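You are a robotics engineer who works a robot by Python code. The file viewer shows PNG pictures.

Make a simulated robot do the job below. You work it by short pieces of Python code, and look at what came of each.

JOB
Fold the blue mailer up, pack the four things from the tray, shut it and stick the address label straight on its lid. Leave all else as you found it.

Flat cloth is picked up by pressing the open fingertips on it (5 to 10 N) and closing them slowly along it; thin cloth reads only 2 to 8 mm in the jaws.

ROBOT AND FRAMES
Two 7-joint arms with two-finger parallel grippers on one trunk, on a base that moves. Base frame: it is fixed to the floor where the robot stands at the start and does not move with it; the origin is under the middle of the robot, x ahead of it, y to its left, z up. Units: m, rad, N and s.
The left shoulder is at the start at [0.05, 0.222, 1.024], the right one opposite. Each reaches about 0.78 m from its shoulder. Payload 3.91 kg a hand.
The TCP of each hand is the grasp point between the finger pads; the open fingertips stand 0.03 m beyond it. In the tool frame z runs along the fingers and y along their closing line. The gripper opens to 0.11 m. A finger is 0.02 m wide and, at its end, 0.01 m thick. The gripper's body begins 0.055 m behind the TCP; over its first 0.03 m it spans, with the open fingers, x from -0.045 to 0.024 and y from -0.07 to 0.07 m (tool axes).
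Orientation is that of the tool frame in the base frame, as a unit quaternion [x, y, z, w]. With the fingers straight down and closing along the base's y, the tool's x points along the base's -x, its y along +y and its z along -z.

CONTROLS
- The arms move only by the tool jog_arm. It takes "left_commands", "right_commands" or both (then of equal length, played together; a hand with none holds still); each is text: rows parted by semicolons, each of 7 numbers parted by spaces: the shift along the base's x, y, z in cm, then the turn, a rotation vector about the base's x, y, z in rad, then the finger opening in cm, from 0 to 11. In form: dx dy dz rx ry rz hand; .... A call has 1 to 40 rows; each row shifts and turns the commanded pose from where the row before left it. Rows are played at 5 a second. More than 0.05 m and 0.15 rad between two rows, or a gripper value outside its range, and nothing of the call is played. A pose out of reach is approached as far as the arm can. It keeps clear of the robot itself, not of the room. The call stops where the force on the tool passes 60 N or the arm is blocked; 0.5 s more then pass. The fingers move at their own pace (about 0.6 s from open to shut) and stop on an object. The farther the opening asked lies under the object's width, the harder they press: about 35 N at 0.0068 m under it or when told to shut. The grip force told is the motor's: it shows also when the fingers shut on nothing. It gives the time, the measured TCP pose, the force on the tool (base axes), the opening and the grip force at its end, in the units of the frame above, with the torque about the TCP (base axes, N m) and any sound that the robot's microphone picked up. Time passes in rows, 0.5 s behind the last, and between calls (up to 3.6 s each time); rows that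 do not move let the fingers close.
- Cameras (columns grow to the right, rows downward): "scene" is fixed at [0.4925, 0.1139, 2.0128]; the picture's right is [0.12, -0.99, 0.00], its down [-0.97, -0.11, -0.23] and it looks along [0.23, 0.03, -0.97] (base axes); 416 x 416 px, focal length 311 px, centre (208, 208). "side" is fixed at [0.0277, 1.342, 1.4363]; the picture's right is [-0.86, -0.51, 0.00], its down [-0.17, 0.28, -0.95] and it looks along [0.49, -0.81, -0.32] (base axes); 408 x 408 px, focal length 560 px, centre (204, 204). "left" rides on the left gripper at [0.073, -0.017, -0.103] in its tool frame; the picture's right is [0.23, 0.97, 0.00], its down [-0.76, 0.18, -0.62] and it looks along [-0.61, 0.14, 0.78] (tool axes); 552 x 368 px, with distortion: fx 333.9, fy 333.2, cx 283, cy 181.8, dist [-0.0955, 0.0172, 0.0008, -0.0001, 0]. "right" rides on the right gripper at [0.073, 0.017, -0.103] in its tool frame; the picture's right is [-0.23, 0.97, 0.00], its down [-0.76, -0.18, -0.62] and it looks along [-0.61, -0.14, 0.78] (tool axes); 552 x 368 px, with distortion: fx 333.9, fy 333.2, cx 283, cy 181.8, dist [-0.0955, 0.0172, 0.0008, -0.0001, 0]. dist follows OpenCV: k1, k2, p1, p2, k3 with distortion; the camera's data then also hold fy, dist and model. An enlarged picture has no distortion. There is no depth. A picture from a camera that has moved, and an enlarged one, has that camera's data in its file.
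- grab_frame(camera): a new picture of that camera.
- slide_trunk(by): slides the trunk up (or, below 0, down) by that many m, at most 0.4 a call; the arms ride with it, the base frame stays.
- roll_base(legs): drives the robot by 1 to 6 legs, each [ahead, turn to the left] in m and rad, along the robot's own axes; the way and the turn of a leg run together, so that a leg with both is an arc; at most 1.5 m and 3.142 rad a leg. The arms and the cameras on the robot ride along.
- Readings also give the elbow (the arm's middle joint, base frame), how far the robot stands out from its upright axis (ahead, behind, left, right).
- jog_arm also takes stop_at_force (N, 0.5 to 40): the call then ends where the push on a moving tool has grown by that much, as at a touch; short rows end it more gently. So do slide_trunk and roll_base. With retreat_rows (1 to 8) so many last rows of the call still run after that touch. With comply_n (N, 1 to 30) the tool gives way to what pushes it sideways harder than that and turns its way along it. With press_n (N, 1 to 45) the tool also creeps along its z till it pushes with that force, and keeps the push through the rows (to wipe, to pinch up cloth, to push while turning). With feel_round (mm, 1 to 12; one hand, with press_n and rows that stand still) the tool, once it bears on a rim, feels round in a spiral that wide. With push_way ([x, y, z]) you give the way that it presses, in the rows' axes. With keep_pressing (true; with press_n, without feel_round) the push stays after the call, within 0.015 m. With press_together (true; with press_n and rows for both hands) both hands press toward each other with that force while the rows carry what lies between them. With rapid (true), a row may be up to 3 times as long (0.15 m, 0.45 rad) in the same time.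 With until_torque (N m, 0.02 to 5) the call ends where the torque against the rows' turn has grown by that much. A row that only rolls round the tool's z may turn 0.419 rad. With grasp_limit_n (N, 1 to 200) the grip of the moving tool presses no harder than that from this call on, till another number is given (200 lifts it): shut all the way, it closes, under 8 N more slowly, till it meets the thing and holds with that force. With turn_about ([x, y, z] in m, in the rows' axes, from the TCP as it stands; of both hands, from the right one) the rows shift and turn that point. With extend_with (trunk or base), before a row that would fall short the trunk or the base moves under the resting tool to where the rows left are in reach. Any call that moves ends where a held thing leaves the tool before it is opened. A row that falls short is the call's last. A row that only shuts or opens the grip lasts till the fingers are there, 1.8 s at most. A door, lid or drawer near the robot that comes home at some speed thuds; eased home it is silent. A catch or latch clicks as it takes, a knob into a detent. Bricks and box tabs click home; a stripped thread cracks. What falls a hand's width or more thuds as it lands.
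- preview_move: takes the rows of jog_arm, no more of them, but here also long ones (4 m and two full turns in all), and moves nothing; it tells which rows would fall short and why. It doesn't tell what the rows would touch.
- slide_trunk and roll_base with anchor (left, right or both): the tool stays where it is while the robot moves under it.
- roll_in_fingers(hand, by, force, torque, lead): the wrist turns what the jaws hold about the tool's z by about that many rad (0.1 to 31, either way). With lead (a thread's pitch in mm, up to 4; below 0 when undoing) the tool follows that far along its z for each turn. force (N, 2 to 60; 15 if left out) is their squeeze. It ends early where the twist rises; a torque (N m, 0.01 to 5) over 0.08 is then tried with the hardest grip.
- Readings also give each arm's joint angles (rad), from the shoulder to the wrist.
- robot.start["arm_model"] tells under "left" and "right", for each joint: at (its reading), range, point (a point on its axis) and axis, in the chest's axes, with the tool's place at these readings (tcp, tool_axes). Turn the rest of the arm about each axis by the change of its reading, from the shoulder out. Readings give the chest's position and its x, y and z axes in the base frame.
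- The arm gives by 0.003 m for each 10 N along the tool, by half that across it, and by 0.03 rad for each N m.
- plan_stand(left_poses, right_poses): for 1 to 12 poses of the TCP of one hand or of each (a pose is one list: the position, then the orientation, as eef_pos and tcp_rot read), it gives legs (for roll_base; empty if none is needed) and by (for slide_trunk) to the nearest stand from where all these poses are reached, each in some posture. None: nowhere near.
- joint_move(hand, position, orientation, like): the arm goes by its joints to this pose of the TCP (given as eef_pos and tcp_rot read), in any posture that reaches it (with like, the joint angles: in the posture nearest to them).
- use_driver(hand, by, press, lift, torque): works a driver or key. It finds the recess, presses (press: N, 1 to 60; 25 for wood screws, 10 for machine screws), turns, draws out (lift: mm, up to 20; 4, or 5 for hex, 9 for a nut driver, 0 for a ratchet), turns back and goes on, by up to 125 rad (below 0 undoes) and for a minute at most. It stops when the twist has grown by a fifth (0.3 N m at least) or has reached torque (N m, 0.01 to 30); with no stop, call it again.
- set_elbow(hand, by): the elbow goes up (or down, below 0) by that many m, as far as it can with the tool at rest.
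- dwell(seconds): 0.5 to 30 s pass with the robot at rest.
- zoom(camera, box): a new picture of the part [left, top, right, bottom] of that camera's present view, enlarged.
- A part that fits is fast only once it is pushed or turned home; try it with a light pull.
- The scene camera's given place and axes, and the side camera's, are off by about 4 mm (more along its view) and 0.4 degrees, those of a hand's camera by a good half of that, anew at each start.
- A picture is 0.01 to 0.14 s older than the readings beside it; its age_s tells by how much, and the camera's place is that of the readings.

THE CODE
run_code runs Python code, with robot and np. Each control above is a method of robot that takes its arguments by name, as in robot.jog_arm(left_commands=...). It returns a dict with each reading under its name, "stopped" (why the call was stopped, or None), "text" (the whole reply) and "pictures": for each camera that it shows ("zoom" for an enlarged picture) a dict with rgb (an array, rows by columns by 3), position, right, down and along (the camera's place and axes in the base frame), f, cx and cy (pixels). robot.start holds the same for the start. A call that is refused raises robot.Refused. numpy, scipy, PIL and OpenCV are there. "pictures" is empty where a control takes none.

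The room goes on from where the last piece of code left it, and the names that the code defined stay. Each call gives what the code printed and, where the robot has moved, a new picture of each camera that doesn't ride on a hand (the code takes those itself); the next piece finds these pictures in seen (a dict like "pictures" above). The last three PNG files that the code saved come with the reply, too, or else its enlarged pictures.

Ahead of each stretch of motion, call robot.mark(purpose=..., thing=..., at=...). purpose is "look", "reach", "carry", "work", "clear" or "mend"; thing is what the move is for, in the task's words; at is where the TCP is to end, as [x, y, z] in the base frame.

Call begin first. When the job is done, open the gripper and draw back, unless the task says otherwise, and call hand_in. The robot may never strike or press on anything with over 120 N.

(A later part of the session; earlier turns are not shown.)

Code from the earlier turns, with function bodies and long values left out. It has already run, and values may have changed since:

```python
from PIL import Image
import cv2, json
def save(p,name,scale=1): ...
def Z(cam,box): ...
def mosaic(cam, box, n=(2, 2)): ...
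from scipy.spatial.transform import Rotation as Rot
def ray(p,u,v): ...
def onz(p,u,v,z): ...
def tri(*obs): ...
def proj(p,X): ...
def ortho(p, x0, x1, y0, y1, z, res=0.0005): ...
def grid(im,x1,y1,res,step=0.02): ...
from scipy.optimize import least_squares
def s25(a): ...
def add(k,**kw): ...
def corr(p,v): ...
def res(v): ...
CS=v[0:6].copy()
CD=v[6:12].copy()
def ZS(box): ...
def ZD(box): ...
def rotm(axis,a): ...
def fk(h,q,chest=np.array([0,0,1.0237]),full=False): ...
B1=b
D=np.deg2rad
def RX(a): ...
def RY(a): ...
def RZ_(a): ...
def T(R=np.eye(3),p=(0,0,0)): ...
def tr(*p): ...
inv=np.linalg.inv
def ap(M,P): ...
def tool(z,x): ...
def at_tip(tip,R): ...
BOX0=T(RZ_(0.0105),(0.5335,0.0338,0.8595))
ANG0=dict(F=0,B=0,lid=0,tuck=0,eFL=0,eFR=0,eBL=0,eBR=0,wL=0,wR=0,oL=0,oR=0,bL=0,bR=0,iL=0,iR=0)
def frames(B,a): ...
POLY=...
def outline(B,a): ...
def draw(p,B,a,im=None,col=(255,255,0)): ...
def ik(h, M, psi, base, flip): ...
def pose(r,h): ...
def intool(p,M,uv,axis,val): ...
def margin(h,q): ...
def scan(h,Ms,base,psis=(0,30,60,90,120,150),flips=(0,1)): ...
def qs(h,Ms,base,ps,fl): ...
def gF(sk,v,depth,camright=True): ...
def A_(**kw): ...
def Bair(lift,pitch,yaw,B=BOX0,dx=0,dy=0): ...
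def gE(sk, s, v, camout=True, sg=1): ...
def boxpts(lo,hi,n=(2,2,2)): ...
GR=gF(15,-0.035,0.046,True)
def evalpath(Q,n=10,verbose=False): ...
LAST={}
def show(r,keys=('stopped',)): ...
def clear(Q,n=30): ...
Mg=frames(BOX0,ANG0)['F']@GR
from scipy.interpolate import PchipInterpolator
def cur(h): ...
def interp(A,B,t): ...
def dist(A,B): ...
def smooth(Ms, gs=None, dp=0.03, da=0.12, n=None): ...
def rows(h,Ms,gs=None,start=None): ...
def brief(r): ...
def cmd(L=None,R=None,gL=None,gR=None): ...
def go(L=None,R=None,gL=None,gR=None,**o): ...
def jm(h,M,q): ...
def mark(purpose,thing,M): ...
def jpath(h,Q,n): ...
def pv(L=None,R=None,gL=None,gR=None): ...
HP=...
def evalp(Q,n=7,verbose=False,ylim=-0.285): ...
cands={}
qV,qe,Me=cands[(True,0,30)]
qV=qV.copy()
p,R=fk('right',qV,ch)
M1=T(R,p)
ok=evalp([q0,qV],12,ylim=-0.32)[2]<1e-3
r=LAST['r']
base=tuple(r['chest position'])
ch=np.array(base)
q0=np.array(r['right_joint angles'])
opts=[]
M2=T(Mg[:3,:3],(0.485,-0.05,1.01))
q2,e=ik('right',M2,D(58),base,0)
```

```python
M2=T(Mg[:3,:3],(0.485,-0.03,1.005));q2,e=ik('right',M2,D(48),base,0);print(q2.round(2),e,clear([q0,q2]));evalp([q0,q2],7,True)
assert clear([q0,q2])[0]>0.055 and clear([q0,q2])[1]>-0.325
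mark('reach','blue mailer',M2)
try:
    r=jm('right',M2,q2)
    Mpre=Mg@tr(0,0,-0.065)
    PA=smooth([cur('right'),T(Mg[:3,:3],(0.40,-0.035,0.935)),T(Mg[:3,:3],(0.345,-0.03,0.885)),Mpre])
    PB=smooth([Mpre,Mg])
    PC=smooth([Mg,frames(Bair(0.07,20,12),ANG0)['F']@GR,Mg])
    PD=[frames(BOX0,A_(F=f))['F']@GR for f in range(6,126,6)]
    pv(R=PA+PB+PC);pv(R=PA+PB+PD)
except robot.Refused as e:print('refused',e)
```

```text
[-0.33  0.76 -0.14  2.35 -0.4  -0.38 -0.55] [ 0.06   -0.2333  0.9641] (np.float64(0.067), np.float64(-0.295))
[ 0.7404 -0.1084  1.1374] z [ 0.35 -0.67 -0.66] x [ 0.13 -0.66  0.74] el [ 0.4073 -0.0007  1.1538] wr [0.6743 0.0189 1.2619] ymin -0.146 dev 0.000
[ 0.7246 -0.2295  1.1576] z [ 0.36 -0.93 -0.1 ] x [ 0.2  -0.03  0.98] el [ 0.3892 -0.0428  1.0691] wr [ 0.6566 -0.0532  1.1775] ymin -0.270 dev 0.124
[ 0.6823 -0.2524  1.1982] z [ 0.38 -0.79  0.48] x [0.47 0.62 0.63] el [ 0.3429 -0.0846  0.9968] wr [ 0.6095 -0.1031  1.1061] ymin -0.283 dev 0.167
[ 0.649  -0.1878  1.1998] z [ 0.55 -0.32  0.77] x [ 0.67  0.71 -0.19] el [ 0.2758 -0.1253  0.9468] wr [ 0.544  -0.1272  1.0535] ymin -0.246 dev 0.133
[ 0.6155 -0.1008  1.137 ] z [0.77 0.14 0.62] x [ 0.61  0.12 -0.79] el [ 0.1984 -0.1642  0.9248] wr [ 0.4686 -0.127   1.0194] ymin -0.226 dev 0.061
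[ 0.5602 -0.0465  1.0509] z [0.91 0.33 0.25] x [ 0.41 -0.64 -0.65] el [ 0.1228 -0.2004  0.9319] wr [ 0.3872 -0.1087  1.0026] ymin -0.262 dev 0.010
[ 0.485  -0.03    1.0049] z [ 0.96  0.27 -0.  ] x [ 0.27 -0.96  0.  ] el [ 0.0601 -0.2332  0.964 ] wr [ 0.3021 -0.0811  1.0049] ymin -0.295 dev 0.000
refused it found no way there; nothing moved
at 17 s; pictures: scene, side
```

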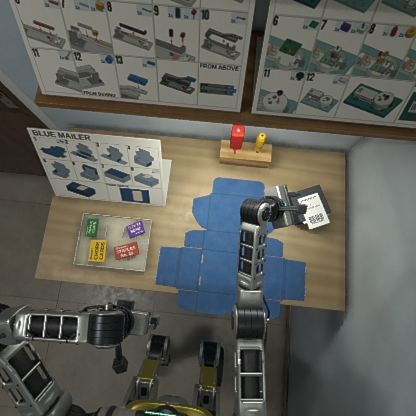

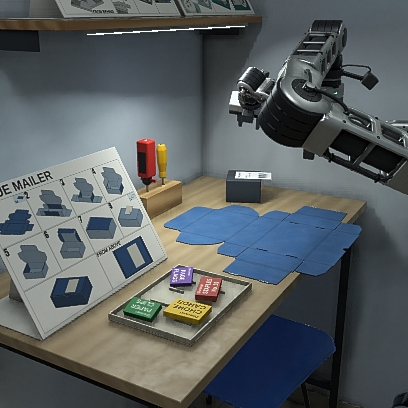

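```python
def dirroll(az,el,roll):
    # tool pointing at azimuth/elevation; roll 0: camera below, +90: camera to its right, 180: above, 270: left
    z=np.array([np.cos(D(el))*np.cos(D(az)),np.cos(D(el))*np.sin(D(az)),np.sin(D(el))])
    rt=np.array([np.sin(D(az)),-np.cos(D(az)),0]);dn=np.cross(z,rt)
    return tool(z,np.cos(D(roll))*dn+np.sin(D(roll))*rt)
def getdr(R):
    z=R[:,2];az=np.degrees(np.arctan2(z[1],z[0]));el=np.degrees(np.arcsin(z[2]));rt=np.array([np.sin(D(az)),-np.cos(D(az)),0]);dn=np.cross(z,rt)
    return np.round([az,el,np.degrees(np.arctan2(R[:,0]@rt,R[:,0]@dn))],1)
print(getdr(cur('right')[:3,:3]),getdr(Mg[:3,:3]))
def apath(cr,n=10):
    G=gF(15,-0.035,0.046,cr);Mg_=frames(BOX0,ANG0)['F']@G;a0=getdr(cur('right')[:3,:3]);a1=getdr(Mg_[:3,:3])
    Mp=Mg_@tr(0,0,-0.065)
    pts=np.array([cur('right')[:3,3],(0.62,-0.10,1.09),(0.50,-0.07,1.02),(0.39,-0.045,0.94),Mp[:3,3]])
    f=PchipInterpolator([0,0.25,0.5,0.75,1],pts);o=[]
    for t in np.linspace(0,1,n+1)[1:]:
        s=min(1,t/0.8);s2=min(1,t/0.55)
        o.append(T(dirroll(a0[0]+(a1[0]-a0[0])*s2,a0[1]+(a1[1]-a0[1])*s2,a0[2]+(a1[2]-a0[2])*s),f(t)))
    return o,G,Mg_
for cr in(True,False):
    P,G,Mg_=apath(cr)
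    print('camright',cr);pv(R=P);pv(R=P+[Mg_,frames(Bair(0.07,20,12),ANG0)['F']@G,Mg_]+[frames(BOX0,A_(F=f))['F']@G for f in range(10,130,10)])
```

```text
[-62.5 -41.  168.9] [15.6  0.  90. ]
camright True
preview: right hand would fall short: row 4, 5, 6, 7, 8, 9, 10 (row 4: joint 5 at its end (1 is at the shoulder); short by 0.046 m and 0.227 rad; another posture of the arm reaches the last pose; with extend_with the robot looks for a place from which the rows are in reach)
preview: right hand would fall short: row 4, 5, 6, 7, 8, 9, 10, 11, 12, 13, 14, 15, 16, 17, 18, 19, 20, 21, 22, 23, 24, 25 (row 4: joint 5 at its end (1 is at the shoulder); short by 0.046 m and 0.227 rad; another posture of the arm reaches the last pose; with extend_with the robot looks for a place from which the rows are in reach)
camright False
preview: right hand would fall short: row 4, 5, 6, 7, 8, 9, 10 (row 4: the arm would meet the robot's body; short by 0.047 m and 0.454 rad; another posture of the arm reaches the last pose; with extend_with the robot looks for a place from which the rows are in reach)
preview: right hand would fall short: row 4, 5, 6, 7, 8, 9, 10, 11, 12, 13, 14, 15, 16, 17, 18, 19, 20, 21, 22, 23, 24, 25 (row 4: the arm would meet the robot's body; short by 0.047 m and 0.454 rad; another posture of the arm reaches the last pose; with extend_with the robot looks for a place from which the rows are in reach)
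at 17 s; pictures: scene, side
```

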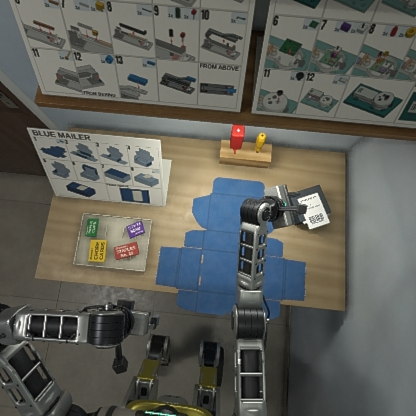

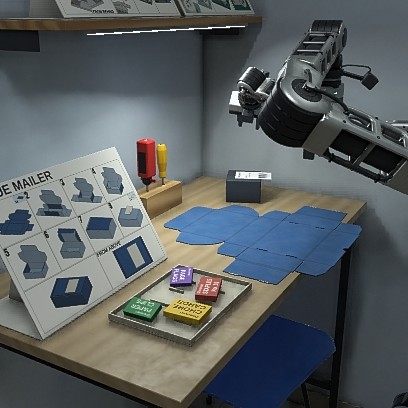

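```python
def apath(cr,sk=15,n=12,elb=0,saz=0.75):
    G=gF(sk,-0.035,0.046,cr);Mg_=frames(BOX0,ANG0)['F']@G;a0=getdr(cur('right')[:3,:3]);a1=getdr(Mg_[:3,:3]);a1[2]=450 if cr else 270
    Mp=Mg_@tr(0,0,-0.065)
    pts=np.array([cur('right')[:3,3],(0.63,-0.12,1.11),(0.51,-0.09,1.05),(0.39,-0.055,0.95),Mp[:3,3]])
    f=PchipInterpolator([0,0.25,0.5,0.75,1],pts);o=[]
    for t in np.linspace(0,1,n+1)[1:]:
        s=min(1,t/0.9);s2=min(1,t/saz);s3=min(1,t/0.4)
        o.append(T(dirroll(a0[0]+(a1[0]-a0[0])*s2,a0[1]+(a1[1]-a0[1])*s3+elb*np.sin(np.pi*min(1,t/0.9)),a0[2]+(a1[2]-a0[2])*s),f(t)))
    return o,G,Mg_
def pvq(**k):
    t=robot.preview_move(**cmd(**k)[0])['text'];return t[:t.find(';')] if ';' in t else t
for cr in(True,False):
  for sk in(5,15,25,35):
    P,G,Mg_=apath(cr,sk)
    print(cr,sk,pvq(R=P+[Mg_,frames(Bair(0.07,20,12),ANG0)['F']@G,Mg_]+[frames(BOX0,A_(F=f))['F']@G for f in range(10,130,10)]))
```

```text
True 5 right hand would fall short: row 19, 20, 21, 22, 23, 24, 25, 26, 27 (row 19: joint 5, 7 at its end (1 is at the shoulder)
True 15 every row is in reach
True 25 every row is in reach
True 35 every row is in reach
False 5 right hand would fall short: row 19, 20, 21, 22, 23, 24, 25, 26, 27 (row 19: joint 5 at its end (1 is at the shoulder)
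False 15 every row is in reach
False 25 every row is in reach
False 35 every row is in reach
at 17 s; pictures: scene, side
```

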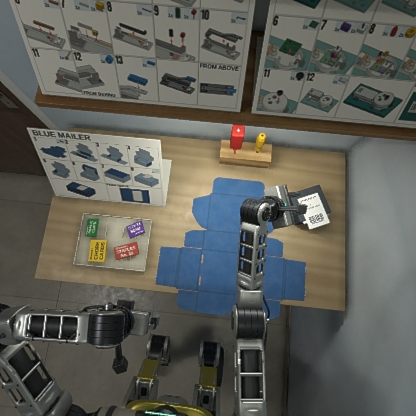

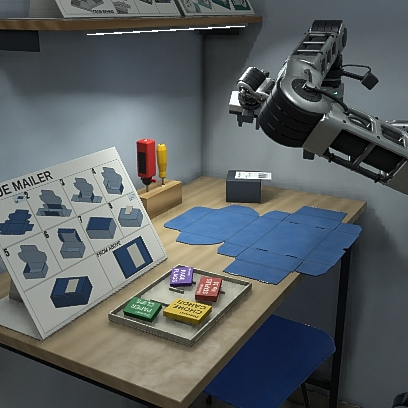

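```python
P,G,Mg=apath(False,25)
GR=gF(25,-0.035,0.044,False);Mg=frames(BOX0,ANG0)['F']@GR
Ms=smooth([cur('right')]+P[:-1]+[Mg@tr(0,0,-0.062)],dp=0.035,da=0.135)
print(len(Ms),min(np.maximum(0.386-ap(M,HP)[:,0],ap(M,HP)[:,2]-0.862).min() for M in Ms))
assert pv(R=Ms)
mark('reach','blue mailer',Ms[-1])
r=go(R=Ms,gR=4.0)
def H(h,box=None):
    return (robot.grab_frame(camera=h)['pictures'][h] if box is None else Z(h,box))
p=H('right');Image.fromarray(draw(p,BOX0,ANG0)).resize((1380,920),Image.LANCZOS).save('a.png')
```

```text
22 -0.00044941217060678884
preview: every row is in reach
t 21.5 stopped None chest [0.0608, 0.1927, 1.1793]
  left [0.3865, 0.2939, 1.2] F [0.5, 0.8, 0.5] M [0.02, 0.01, 0.02] w 0.1099 gf 0.1 q [2.026, 0.592, -1.339, 1.925, 2.117, -1.864, 1.463] el [0.3405, 0.5646, 1.2964]
  right [0.3477, -0.0404, 0.8577] F [-1.3, -0.2, 2.1] M [0.03, 0.0, -0.05] w 0.0397 gf 0.0 q [-0.794, 0.059, 0.288, 2.042, 2.155, -0.731, -0.433] el [-0.085, -0.0546, 0.9568]
  >> right joints allow a turn about the tool's z of: [4.014, -0.873]
   err right [ 0.3  1.6 -1.8] mm 0.002 rad
at 22 s; pictures: scene, side, a.png
```

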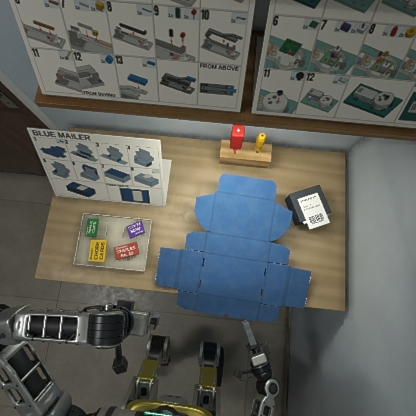

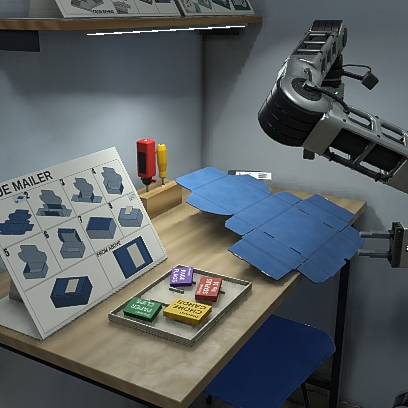

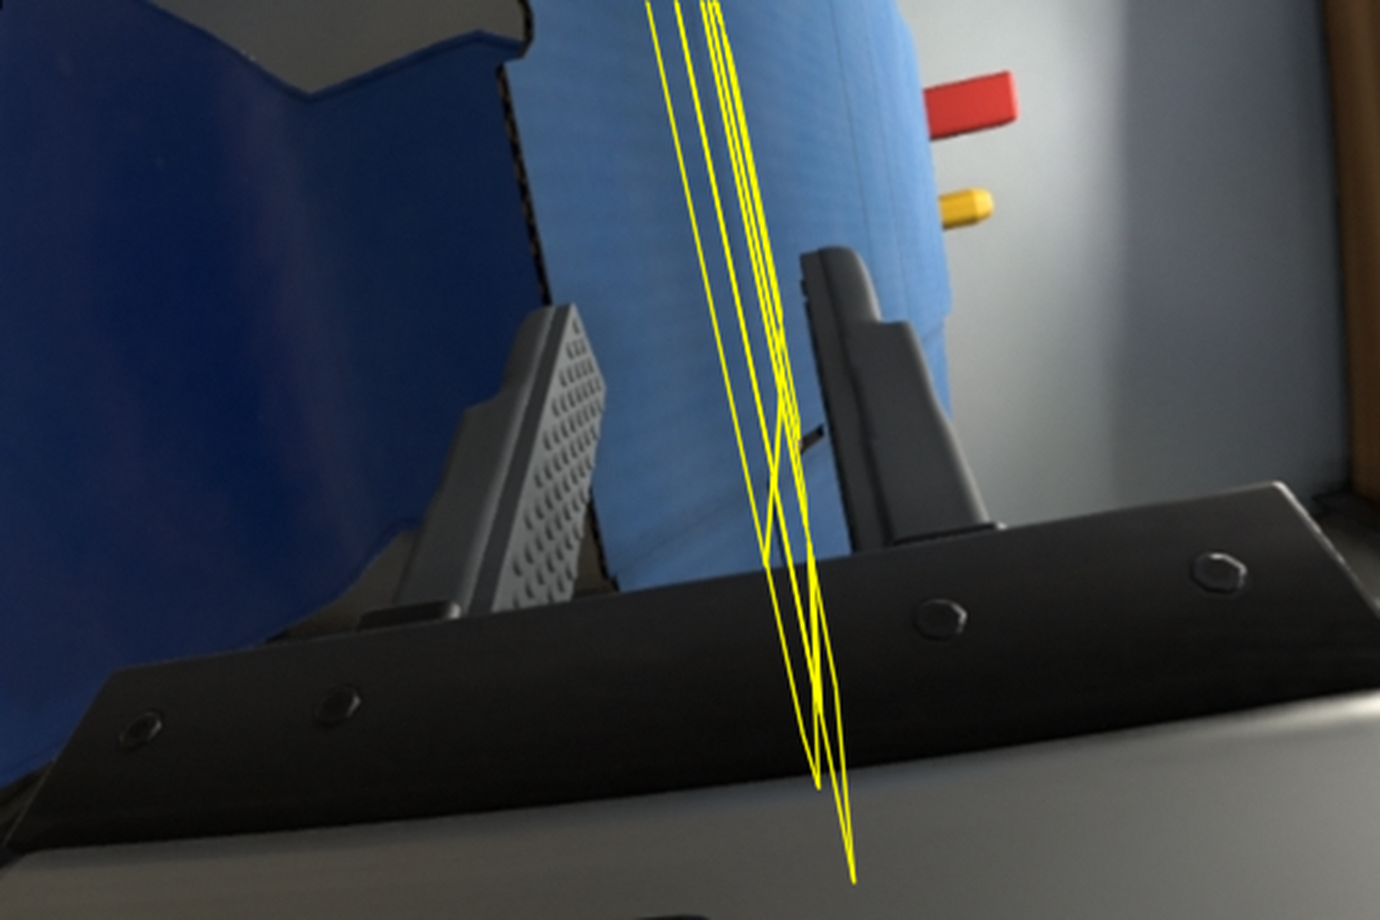

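```python
S1=corr(mosaic('scene',[140,160,320,340],(2,2)),CS);D1=corr(mosaic('side',[165,150,408,312],(3,2)),CD)
save(S1,'a.png',1.4);save(D1,'b.png')
p=H('right',[150,0,450,280]);save(p,'c.png',2)
R1=p
```

```text
at 22 s; pictures: a.png, b.png, c.png
```

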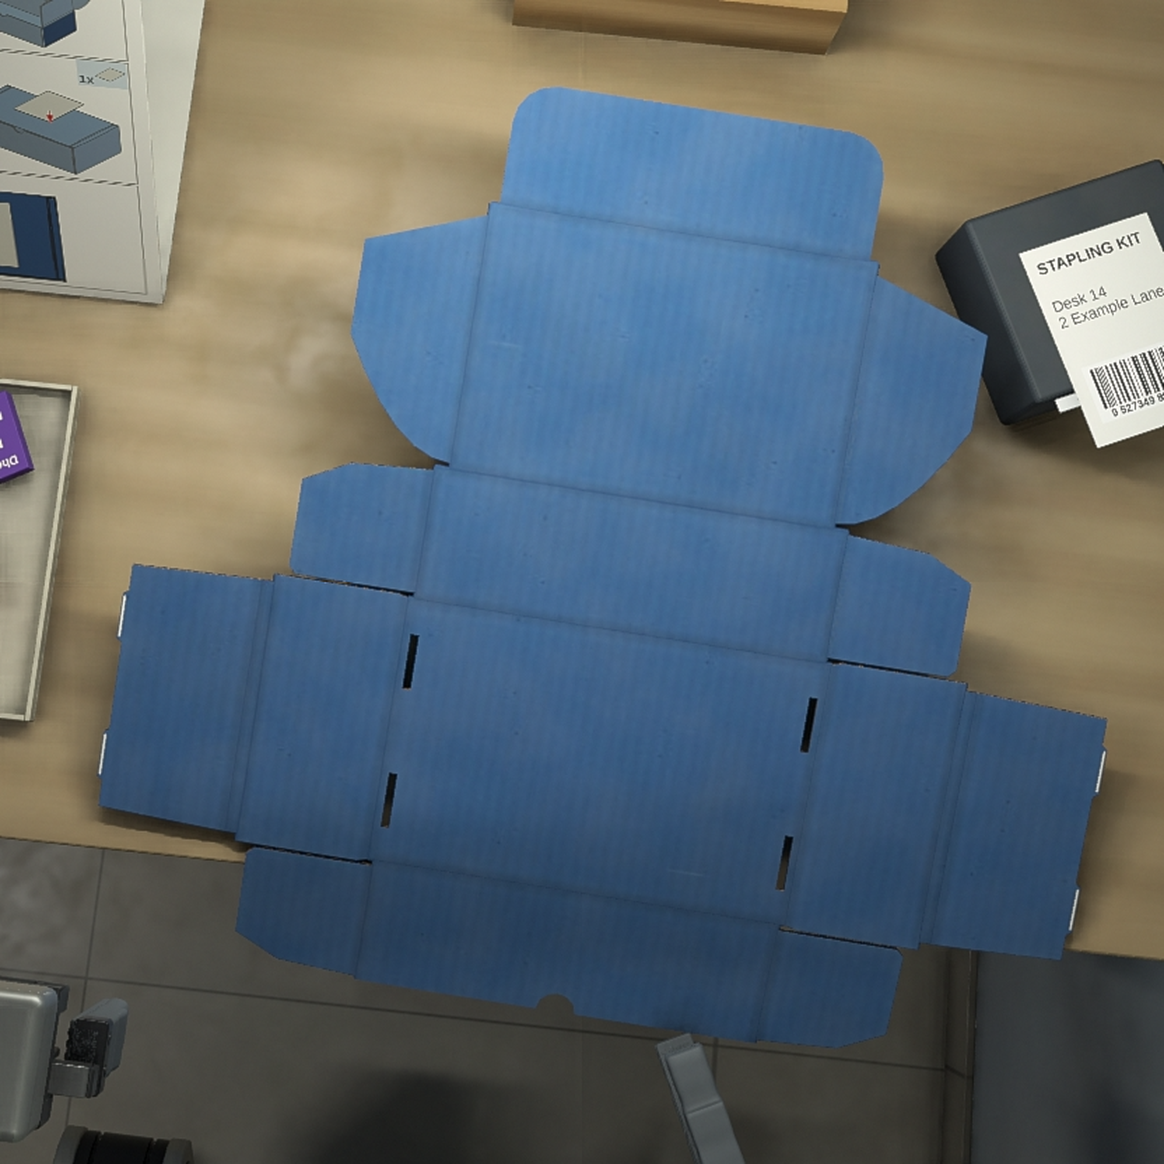

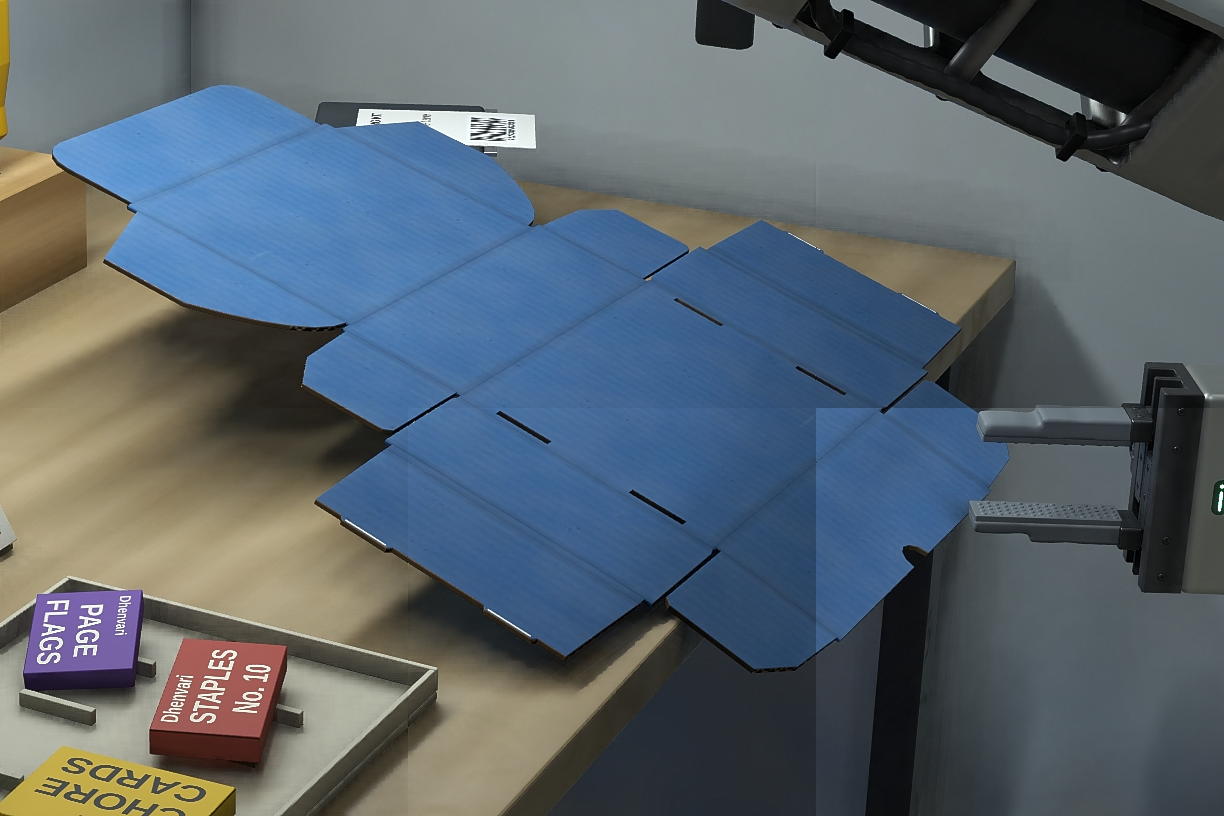

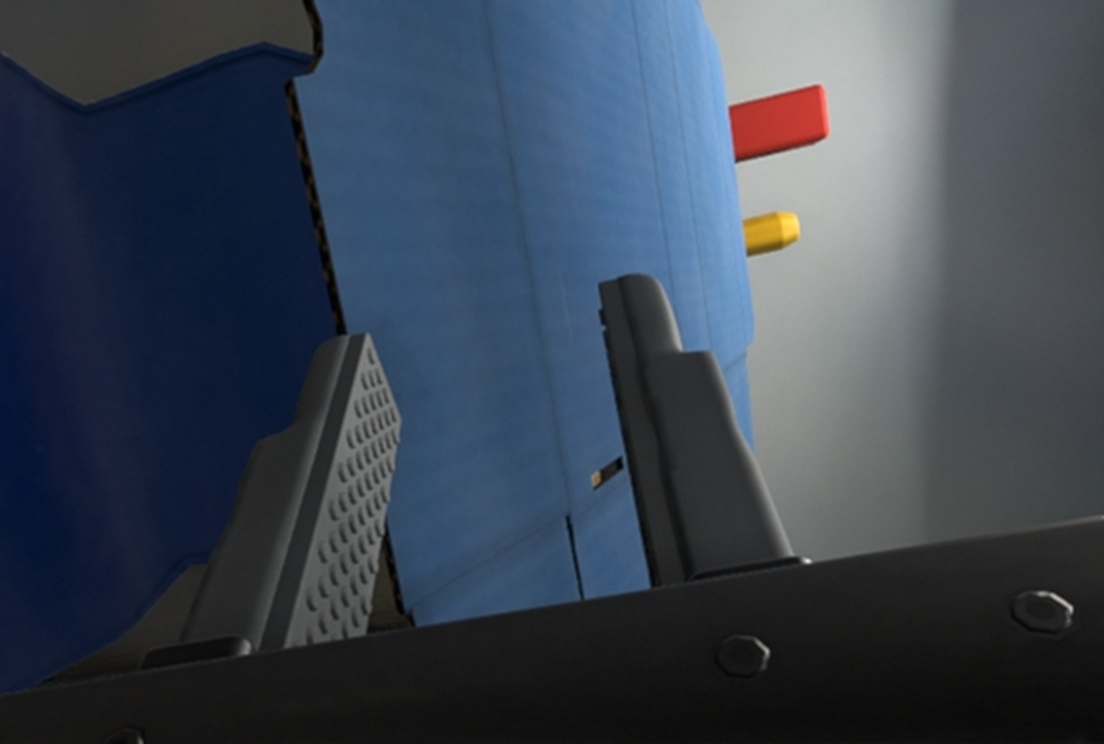

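```python
from matplotlib.path import Path as MPath
from scipy.ndimage import map_coordinates,gaussian_filter
def unpack(v,B,a,free,dof):
    w=np.zeros(6);w[list(dof)]=v[:len(dof)]
    B2=T(Rot.from_rotvec(w[3:]).as_matrix()@B[:3,:3],B[:3,3]+w[:3]);a2=dict(a)
    for k,x in zip(free,v[len(dof):]):a2[k]=a[k]+np.degrees(x)
    return B2,a2
def fitpts(obs,B,a,free,dof=range(6)):
    dof=list(dof)
    def res(v):
        B2,a2=unpack(v,B,a,free,dof);f=frames(B2,a2)
        return np.concatenate([(proj(p,ap(f[k],[*(POLY[k][i] if np.isscalar(i) else i),0.0]))[0]-uv) for p,k,i,uv in obs]+[v[len(dof):]*1.0])
    s=least_squares(res,np.zeros(len(dof)+len(free)),loss='soft_l1',f_scale=2,x_scale=0.01)
    print('rms',np.sqrt(np.mean(s.fun**2)).round(2));return unpack(s.x,B,a,free,dof)
def visible(o,P,f,skip):
    vis=np.ones(len(P),bool)
    for k in POLY:
        Mi=inv(f[k]);oo=ap(Mi,o);pp=ap(Mi,P);den=pp[:,2]-oo[2]
        t=-oo[2]/np.where(abs(den)<1e-9,1e-9,den);X=oo+(pp-oo)*t[:,None]
        vis&=~((t>0)&((1-t)*np.linalg.norm(pp-oo,axis=1)>0.006)&MPath(POLY[k]).contains_points(X[:,:2])&(skip!=k))
    return vis
SAMP=[]
for k,Pl in POLY.items():
    if k in('bL','bR'):continue
    Pl=np.array(Pl,float)
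    for i in range(len(Pl)):
        a_,b_=Pl[i],Pl[(i+1)%len(Pl)];L_=np.linalg.norm(b_-a_);n_=max(1,int(L_/0.007))
        for t in (np.arange(n_)+0.5)/n_:SAMP.append((k,a_+(b_-a_)*t,(b_-a_)/L_))
SK=np.array([s[0] for s in SAMP]);SP=np.array([[*s[1],0] for s in SAMP]);ST=np.array([[*s[2],0] for s in SAMP])
def wpts(f,idx,off=0):
    o=np.zeros((len(idx),3))
    for k in set(SK[idx]):
        m=SK[idx]==k;o[m]=ap(f[k],SP[idx][m]+off*ST[idx][m])
    return o
def blue(im):
    im=im.astype(float);return np.clip((im[...,2]-im[...,0])/(im.sum(2)+25)*5.5,0,1)
def fitedges(pics,B,a,free,dof=range(6),rad=(0.006,0.003,0.002),only=None):
    dof=list(dof);BI=[gaussian_filter(blue(p['rgb']),0.8) for p in pics]
    for rd in rad:
        f=frames(B,a);allI=np.arange(len(SK)) if only is None else np.where(np.isin(SK,only))[0];O=[]
        for p,bi in zip(pics,BI):
            P=wpts(f,allI);uv=proj(p,P);tn=proj(p,wpts(f,allI,0.001))-uv;ln=np.linalg.norm(tn,axis=1);nn=np.stack([-tn[:,1],tn[:,0]],1)/ln[:,None]
            dep=(P-p['position'])@p['along'];sc=p['f']/np.maximum(dep,1e-3)
            ok=visible(np.array(p['position']),P,f,SK[allI])&(dep>0.03)&(uv>3).all(1)&(uv[:,0]<bi.shape[1]-4)&(uv[:,1]<bi.shape[0]-4)
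            s=np.linspace(-1,1,41)[None,:]*(rd*sc)[:,None];X=uv[:,None,:]+nn[:,None,:]*s[...,None]
            g=np.abs(map_coordinates(bi,[X[...,1]+nn[:,None,1],X[...,0]+nn[:,None,0]],order=1,mode='nearest')-map_coordinates(bi,[X[...,1]-nn[:,None,1],X[...,0]-nn[:,None,0]],order=1,mode='nearest'))
            j=g.argmax(1);ok&=(g.max(1)>0.2)&(j>0)&(j<40)
            O.append((p,allI[ok],X[np.arange(len(j)),j][ok],nn[ok],sc[ok]))
        def res(v):
            f=frames(*unpack(v,B,a,free,dof))
            return np.concatenate([((proj(p,wpts(f,I))-X)*nn).sum(1)/sc*1000 for p,I,X,nn,sc in O if len(I)]+[v[len(dof):]*3,v[:len(dof)]*10])
        s=least_squares(res,np.zeros(len(dof)+len(free)),loss='cauchy',f_scale=1.0,x_scale=0.01);B,a=unpack(s.x,B,a,free,dof)
    print('edges',[len(o[1]) for o in O],'med mm',np.median(np.abs(s.fun)).round(2));return B,a
def rep(B,a):print('box',B[:3,3],'rpy',Rot.from_matrix(B[:3,:3]).as_euler('xyz',degrees=True).round(2),{k:round(float(v),1) for k,v in a.items() if abs(v)>0.05})
def draw(p,B,a,im=None,col=(255,255,0)):
    im=np.ascontiguousarray(p['rgb']).copy() if im is None else im
    f=frames(B,a);I=np.arange(len(SK));P=wpts(f,I);v=visible(np.array(p['position']),P,f,SK)&((P-p['position'])@p['along']>0.02)
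    A=proj(p,wpts(f,I,-0.002));Bq=proj(p,wpts(f,I,0.002))
    for x,y in zip(A[v],Bq[v]):
        if np.abs(x).max()<5000:cv2.line(im,tuple((x*8).round().astype(int).tolist()),tuple((y*8).round().astype(int).tolist()),col,1,cv2.LINE_AA,3)
    return im
sS=lambda x,y:np.array([(x+.5)/1.4-.5,(y+.5)/1.4-.5])
obs=[(S1,k,i,sS(*uv)) for k,i,uv in[('iL',2,(133,564)),('iL',3,(99,805)),('iR',2,(1107,718)),('iR',3,(1061,958)),('F',2,(354,974)),('F',3,(755,1042)),('lid',2,(489,202)),('lid',3,(879,262)),('B',2,(434,465)),('B',3,(849,530)),('wL',5,(366,239)),('wR',5,(987,336)),('oL',2,(274,574)),('oL',3,(235,839)),('oR',2,(967,683)),('oR',3,(918,948))]]
obs=[(p,k,(i if k not in('lid','B','F') else (POLY[k][i])),uv) for p,k,i,uv in obs]
obs+=[(D1,k,i,np.array(uv)) for k,i,uv in[('iL',2,(315,502)),('iL',3,(566,656)),('iR',2,(762,221)),('iR',3,(961,328)),('lid',2,(128,206)),('lid',3,(327,127)),('wL',5,(104,259)),('wR',5,(418,122)),('F',2,(839,640)),('eFL',2,(752,668)),('eFL',3,(799,667))]]
B1,a1=fitpts(obs,BOX0,ANG0,['F','B','lid','oL','oR']);rep(B1,a1)
B1,a1=fitedges([S1,D1,R1],B1,a1,['F','B','lid','tuck','oL','oR','iL','iR','eBL','wL']);rep(B1,a1)
Image.fromarray(draw(S1,B1,a1)).save('a.png');Image.fromarray(draw(D1,B1,a1)).save('b.png');Image.fromarray(draw(R1,B1,a1)).resize((1104,744)).save('c.png')
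print(outline(B1,a1)['F'],outline(B1,a1)['eBL'],ap(cur('right'),boxpts((-.01,-.02,.03),(.01,.02,.03),(2,2,1))))
```

```text
Traceback (most recent call last):
  File "code36", line 2, in <module>
    from matplotlib.path import Path as MPath
ModuleNotFoundError: No module named 'matplotlib'
at 22 s; pictures: none, as the robot has not moved
```

```python
from scipy.ndimage import map_coordinates,gaussian_filter
def inpoly(Pl,X):
    Pl=np.array(Pl,float);E=np.roll(Pl,-1,0)-Pl;c=E[None,:,0]*(X[:,None,1]-Pl[None,:,1])-E[None,:,1]*(X[:,None,0]-Pl[None,:,0])
    return (c>=0).all(1)|(c<=0).all(1)
def unpack(v,B,a,free,dof):
    w=np.zeros(6);w[list(dof)]=v[:len(dof)]
    B2=T(Rot.from_rotvec(w[3:]).as_matrix()@B[:3,:3],B[:3,3]+w[:3]);a2=dict(a)
    for k,x in zip(free,v[len(dof):]):a2[k]=a[k]+np.degrees(x)
    return B2,a2
def fitpts(obs,B,a,free,dof=range(6)):
    dof=list(dof)
    def res(v):
        B2,a2=unpack(v,B,a,free,dof);f=frames(B2,a2)
        return np.concatenate([(proj(p,ap(f[k],[*(POLY[k][i] if np.isscalar(i) else i),0.0]))[0]-uv) for p,k,i,uv in obs]+[v[len(dof):]*1.0])
    s=least_squares(res,np.zeros(len(dof)+len(free)),loss='soft_l1',f_scale=2,x_scale=0.01)
    print('rms',np.sqrt(np.mean(s.fun**2)).round(2));return unpack(s.x,B,a,free,dof)
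def visible(o,P,f,skip):
    vis=np.ones(len(P),bool)
    for k in POLY:
        Mi=inv(f[k]);oo=ap(Mi,o);pp=ap(Mi,P);den=pp[:,2]-oo[2]
        t=-oo[2]/np.where(abs(den)<1e-9,1e-9,den);X=oo+(pp-oo)*t[:,None]
        vis&=~((t>0)&((1-t)*np.linalg.norm(pp-oo,axis=1)>0.006)&inpoly(POLY[k],X[:,:2])&(skip!=k))
    return vis
SAMP=[]
for k,Pl in POLY.items():
    if k in('bL','bR'):continue
    Pl=np.array(Pl,float)
    for i in range(len(Pl)):
        a_,b_=Pl[i],Pl[(i+1)%len(Pl)];L_=np.linalg.norm(b_-a_);n_=max(1,int(L_/0.007))
        for t in (np.arange(n_)+0.5)/n_:SAMP.append((k,a_+(b_-a_)*t,(b_-a_)/L_))
SK=np.array([s[0] for s in SAMP]);SP=np.array([[*s[1],0] for s in SAMP]);ST=np.array([[*s[2],0] for s in SAMP])
def wpts(f,idx,off=0):
    o=np.zeros((len(idx),3))
    for k in set(SK[idx]):
        m=SK[idx]==k;o[m]=ap(f[k],SP[idx][m]+off*ST[idx][m])
    return o
def blue(im):
    im=im.astype(float);return np.clip((im[...,2]-im[...,0])/(im.sum(2)+25)*5.5,0,1)
def fitedges(pics,B,a,free,dof=range(6),rad=(0.006,0.003,0.002),only=None):
    dof=list(dof);BI=[gaussian_filter(blue(p['rgb']),0.8) for p in pics]
    for rd in rad:
        f=frames(B,a);allI=np.arange(len(SK)) if only is None else np.where(np.isin(SK,only))[0];O=[]
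        for p,bi in zip(pics,BI):
            P=wpts(f,allI);uv=proj(p,P);tn=proj(p,wpts(f,allI,0.001))-uv;ln=np.linalg.norm(tn,axis=1);nn=np.stack([-tn[:,1],tn[:,0]],1)/ln[:,None]
            dep=(P-p['position'])@p['along'];sc=p['f']/np.maximum(dep,1e-3)
            ok=visible(np.array(p['position']),P,f,SK[allI])&(dep>0.03)&(uv>3).all(1)&(uv[:,0]<bi.shape[1]-4)&(uv[:,1]<bi.shape[0]-4)
            s=np.linspace(-1,1,41)[None,:]*(rd*sc)[:,None];X=uv[:,None,:]+nn[:,None,:]*s[...,None]
            g=np.abs(map_coordinates(bi,[X[...,1]+nn[:,None,1],X[...,0]+nn[:,None,0]],order=1,mode='nearest')-map_coordinates(bi,[X[...,1]-nn[:,None,1],X[...,0]-nn[:,None,0]],order=1,mode='nearest'))
            j=g.argmax(1);ok&=(g.max(1)>0.2)&(j>0)&(j<40)
            O.append((p,allI[ok],X[np.arange(len(j)),j][ok],nn[ok],sc[ok]))
        def res(v):
            f=frames(*unpack(v,B,a,free,dof))
            return np.concatenate([((proj(p,wpts(f,I))-X)*nn).sum(1)/sc*1000 for p,I,X,nn,sc in O if len(I)]+[v[len(dof):]*3,v[:len(dof)]*10])
        s=least_squares(res,np.zeros(len(dof)+len(free)),loss='cauchy',f_scale=1.0,x_scale=0.01);B,a=unpack(s.x,B,a,free,dof)
    print('edges',[len(o[1]) for o in O],'med mm',np.median(np.abs(s.fun)).round(2));return B,a
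def rep(B,a):print('box',B[:3,3],'rpy',Rot.from_matrix(B[:3,:3]).as_euler('xyz',degrees=True).round(2),{k:round(float(v),1) for k,v in a.items() if abs(v)>0.05})
def draw(p,B,a,im=None,col=(255,255,0)):
    im=np.ascontiguousarray(p['rgb']).copy() if im is None else im
    f=frames(B,a);I=np.arange(len(SK));P=wpts(f,I);v=visible(np.array(p['position']),P,f,SK)&((P-p['position'])@p['along']>0.02)
    A=proj(p,wpts(f,I,-0.002));Bq=proj(p,wpts(f,I,0.002))
    for x,y in zip(A[v],Bq[v]):
        if np.abs(x).max()<5000:cv2.line(im,tuple((x*8).round().astype(int).tolist()),tuple((y*8).round().astype(int).tolist()),col,1,cv2.LINE_AA,3)
    return im
sS=lambda x,y:np.array([(x+.5)/1.4-.5,(y+.5)/1.4-.5])
obs=[(S1,k,i,sS(*uv)) for k,i,uv in[('iL',2,(133,564)),('iL',3,(99,805)),('iR',2,(1107,718)),('iR',3,(1061,958)),('F',2,(354,974)),('F',3,(755,1042)),('lid',2,(489,202)),('lid',3,(879,262)),('B',2,(434,465)),('B',3,(849,530)),('wL',5,(366,239)),('wR',5,(987,336)),('oL',2,(274,574)),('oL',3,(235,839)),('oR',2,(967,683)),('oR',3,(918,948))]]
obs+=[(D1,k,i,np.array(uv)) for k,i,uv in[('iL',2,(315,502)),('iL',3,(566,656)),('iR',2,(762,221)),('iR',3,(961,328)),('lid',2,(128,206)),('lid',3,(327,127)),('wL',5,(104,259)),('wR',5,(418,122)),('F',2,(839,640)),('eFL',2,(752,668)),('eFL',3,(799,667))]]
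B1,a1=fitpts(obs,BOX0,ANG0,['F','B','lid','oL','oR']);rep(B1,a1)
B1,a1=fitedges([S1,D1,R1],B1,a1,['F','B','lid','tuck','oL','oR','iL','iR','eBL','wL']);rep(B1,a1)
Image.fromarray(draw(S1,B1,a1)).save('a.png');Image.fromarray(draw(D1,B1,a1)).save('b.png');Image.fromarray(draw(R1,B1,a1)).resize((1104,744)).save('c.png')
print(outline(B1,a1)['F'],outline(B1,a1)['eBL'],ap(cur('right'),boxpts((-.01,-.02,.03),(.01,.02,.03),(2,2,1))))
```

```text
rms 1.06
box [0.5164 0.0294 0.8868] rpy [  1.74 -18.55  -2.55] {'F': -8.2, 'B': -0.5, 'lid': -2.3, 'oL': -0.9, 'oR': 0.7}
edges [310, 296, 77] med mm 0.38
box [0.5164 0.0295 0.8863] rpy [  1.7  -19.28  -2.57] {'F': -5.8, 'B': -1.4, 'lid': -0.5, 'tuck': -2.8, 'eBL': -0.3, 'wL': -2.0, 'oL': -0.1, 'oR': 1.0, 'iL': -0.3, 'iR': 0.4}
[[ 0.4426 -0.08    0.8587]
 [ 0.4505  0.1453  0.865 ]
 [ 0.3841  0.1485  0.8338]
 [ 0.3761 -0.0768  0.8275]] [[0.5929 0.1389 0.9148]
 [0.5955 0.2079 0.9164]
 [0.6449 0.2057 0.9324]
 [0.6564 0.1807 0.9358]
 [0.6576 0.1361 0.9357]] [[ 0.379  -0.0364  0.8376]
 [ 0.3791 -0.0364  0.8776]
 [ 0.3704 -0.0184  0.8376]
 [ 0.3705 -0.0184  0.8776]]
at 22 s; pictures: a.png, b.png, c.png
```

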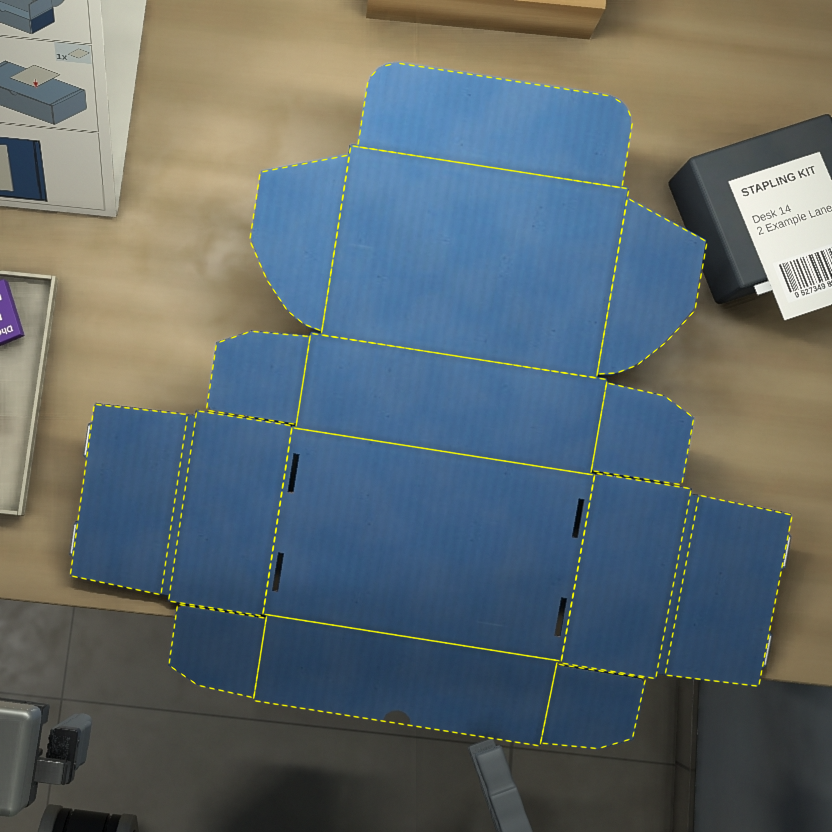

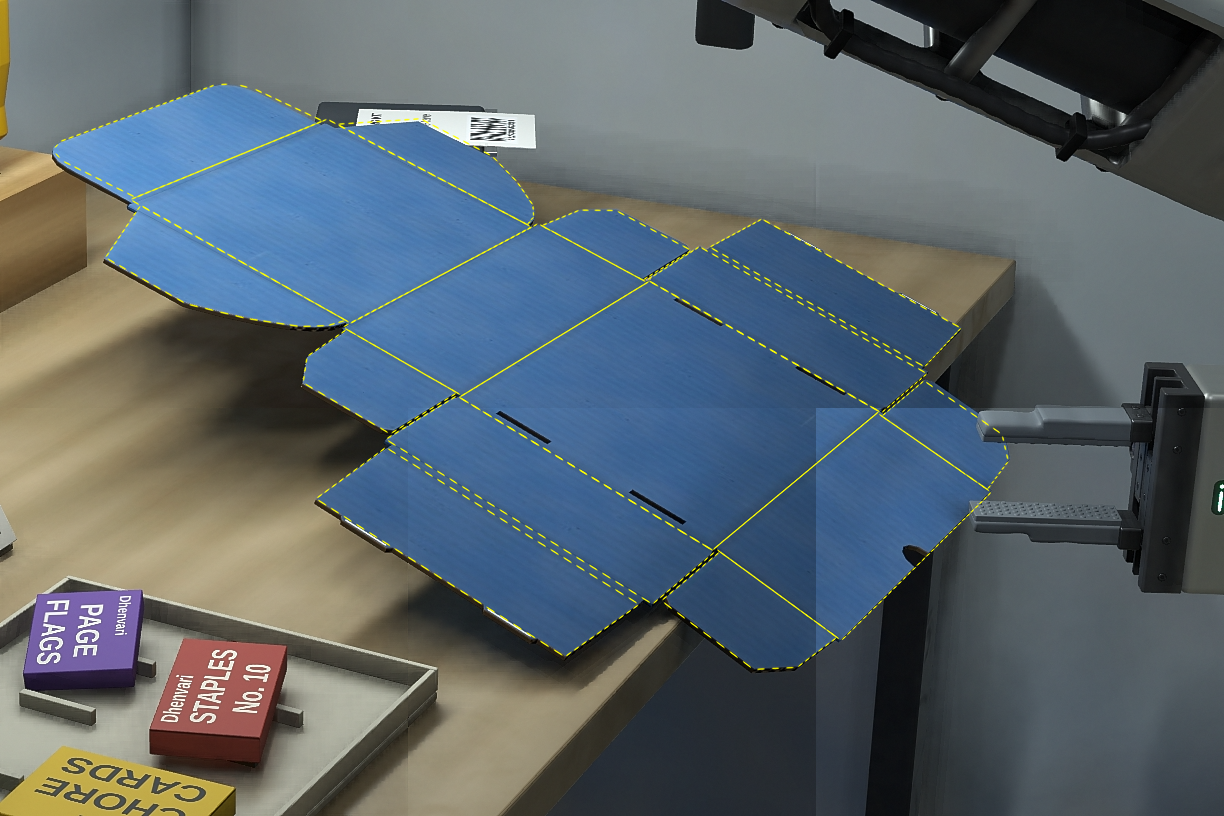

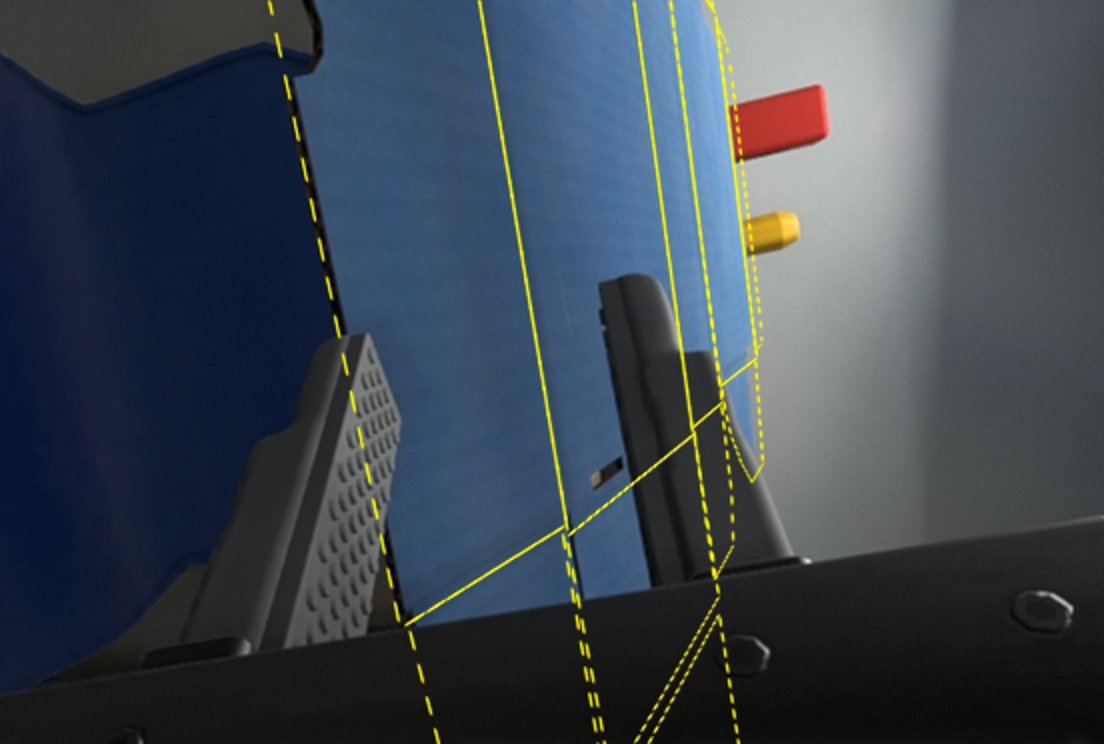

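```python
M0=cur('right');c0=np.array([0.379,0.8305]);piv=np.array([0.446,0.8595]);rad_=np.linalg.norm(c0-piv);a0=np.arctan2(piv[1]-c0[1],piv[0]-c0[0])
Ms=[]
for t in(0.2,0.4,0.6,0.8,1.0):
    a_=a0*(1-t);c=piv-rad_*np.array([np.cos(a_),np.sin(a_)]);Ms.append(tr(c[0]-c0[0],0,c[1]-c0[1])@M0)
Ms+=[tr(-0.010,0,0.001)@Ms[-1]]
Ms+=[tr(-0.006,0,-0.012)@Ms[-1],tr(-0.004,0,-0.028)@Ms[-1]]
for M in Ms:print(M[:3,3])
assert pv(R=Ms)
mark('mend','blue mailer',Ms[-1])
r=go(R=Ms)
def shots(sbox=[140,160,320,340],dbox=[165,150,408,312]):
    return corr(mosaic('scene',sbox,(2,2)),CS),corr(mosaic('side',dbox,(3,2)),CD)
S2,D2=shots();R2=H('right',[100,0,500,280])
B2,a2=fitedges([S2,D2],T(RZ_(D(-2.3)),(0.521,0.030,0.8605)),ANG0,['F'],rad=(0.012,0.006,0.003,0.002));rep(B2,a2)
Image.fromarray(draw(S2,B2,a2)).save('a.png');Image.fromarray(draw(D2,B2,a2)).save('b.png');Image.fromarray(draw(R2,B2,a2)).resize((1104,744)).save('c.png')
```

```text
[ 0.3456 -0.0404  0.8633]
[ 0.3439 -0.0404  0.869 ]
[ 0.3427 -0.0404  0.8748]
[ 0.3419 -0.0404  0.8807]
[ 0.3417 -0.0404  0.8867]
[ 0.3317 -0.0404  0.8877]
[ 0.3257 -0.0404  0.8757]
[ 0.3277 -0.0404  0.8597]
preview: every row is in reach
t 23.5 stopped None chest [0.0611, 0.1926, 1.1793]
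  left [0.3867, 0.2939, 1.2001] F [-0.2, 0.3, 0.8] M [-0.02, 0.0, 0.02] w 0.1099 gf 0.0 q [2.026, 0.592, -1.339, 1.925, 2.117, -1.864, 1.463] el [0.3405, 0.5646, 1.2964]
  right [0.3289, -0.0421, 0.8611] F [-0.6, 0.9, 0.8] M [-0.03, 0.0, 0.01] w 0.0398 gf 0.1 q [-0.848, 0.026, 0.318, 2.063, 2.173, -0.778, -0.456] el [-0.1007, -0.0452, 0.9687]
  >> right joints allow a turn about the tool's z of: [4.014, -0.698]
   err right [ 1.2 -1.7  1.4] mm 0.003 rad
edges [325, 291] med mm 0.31
box [0.5222 0.0305 0.861 ] rpy [ 0.01 -0.08 -1.77] {'F': -0.9}
at 23 s; pictures: scene, side, a.png, b.png, c.png
```

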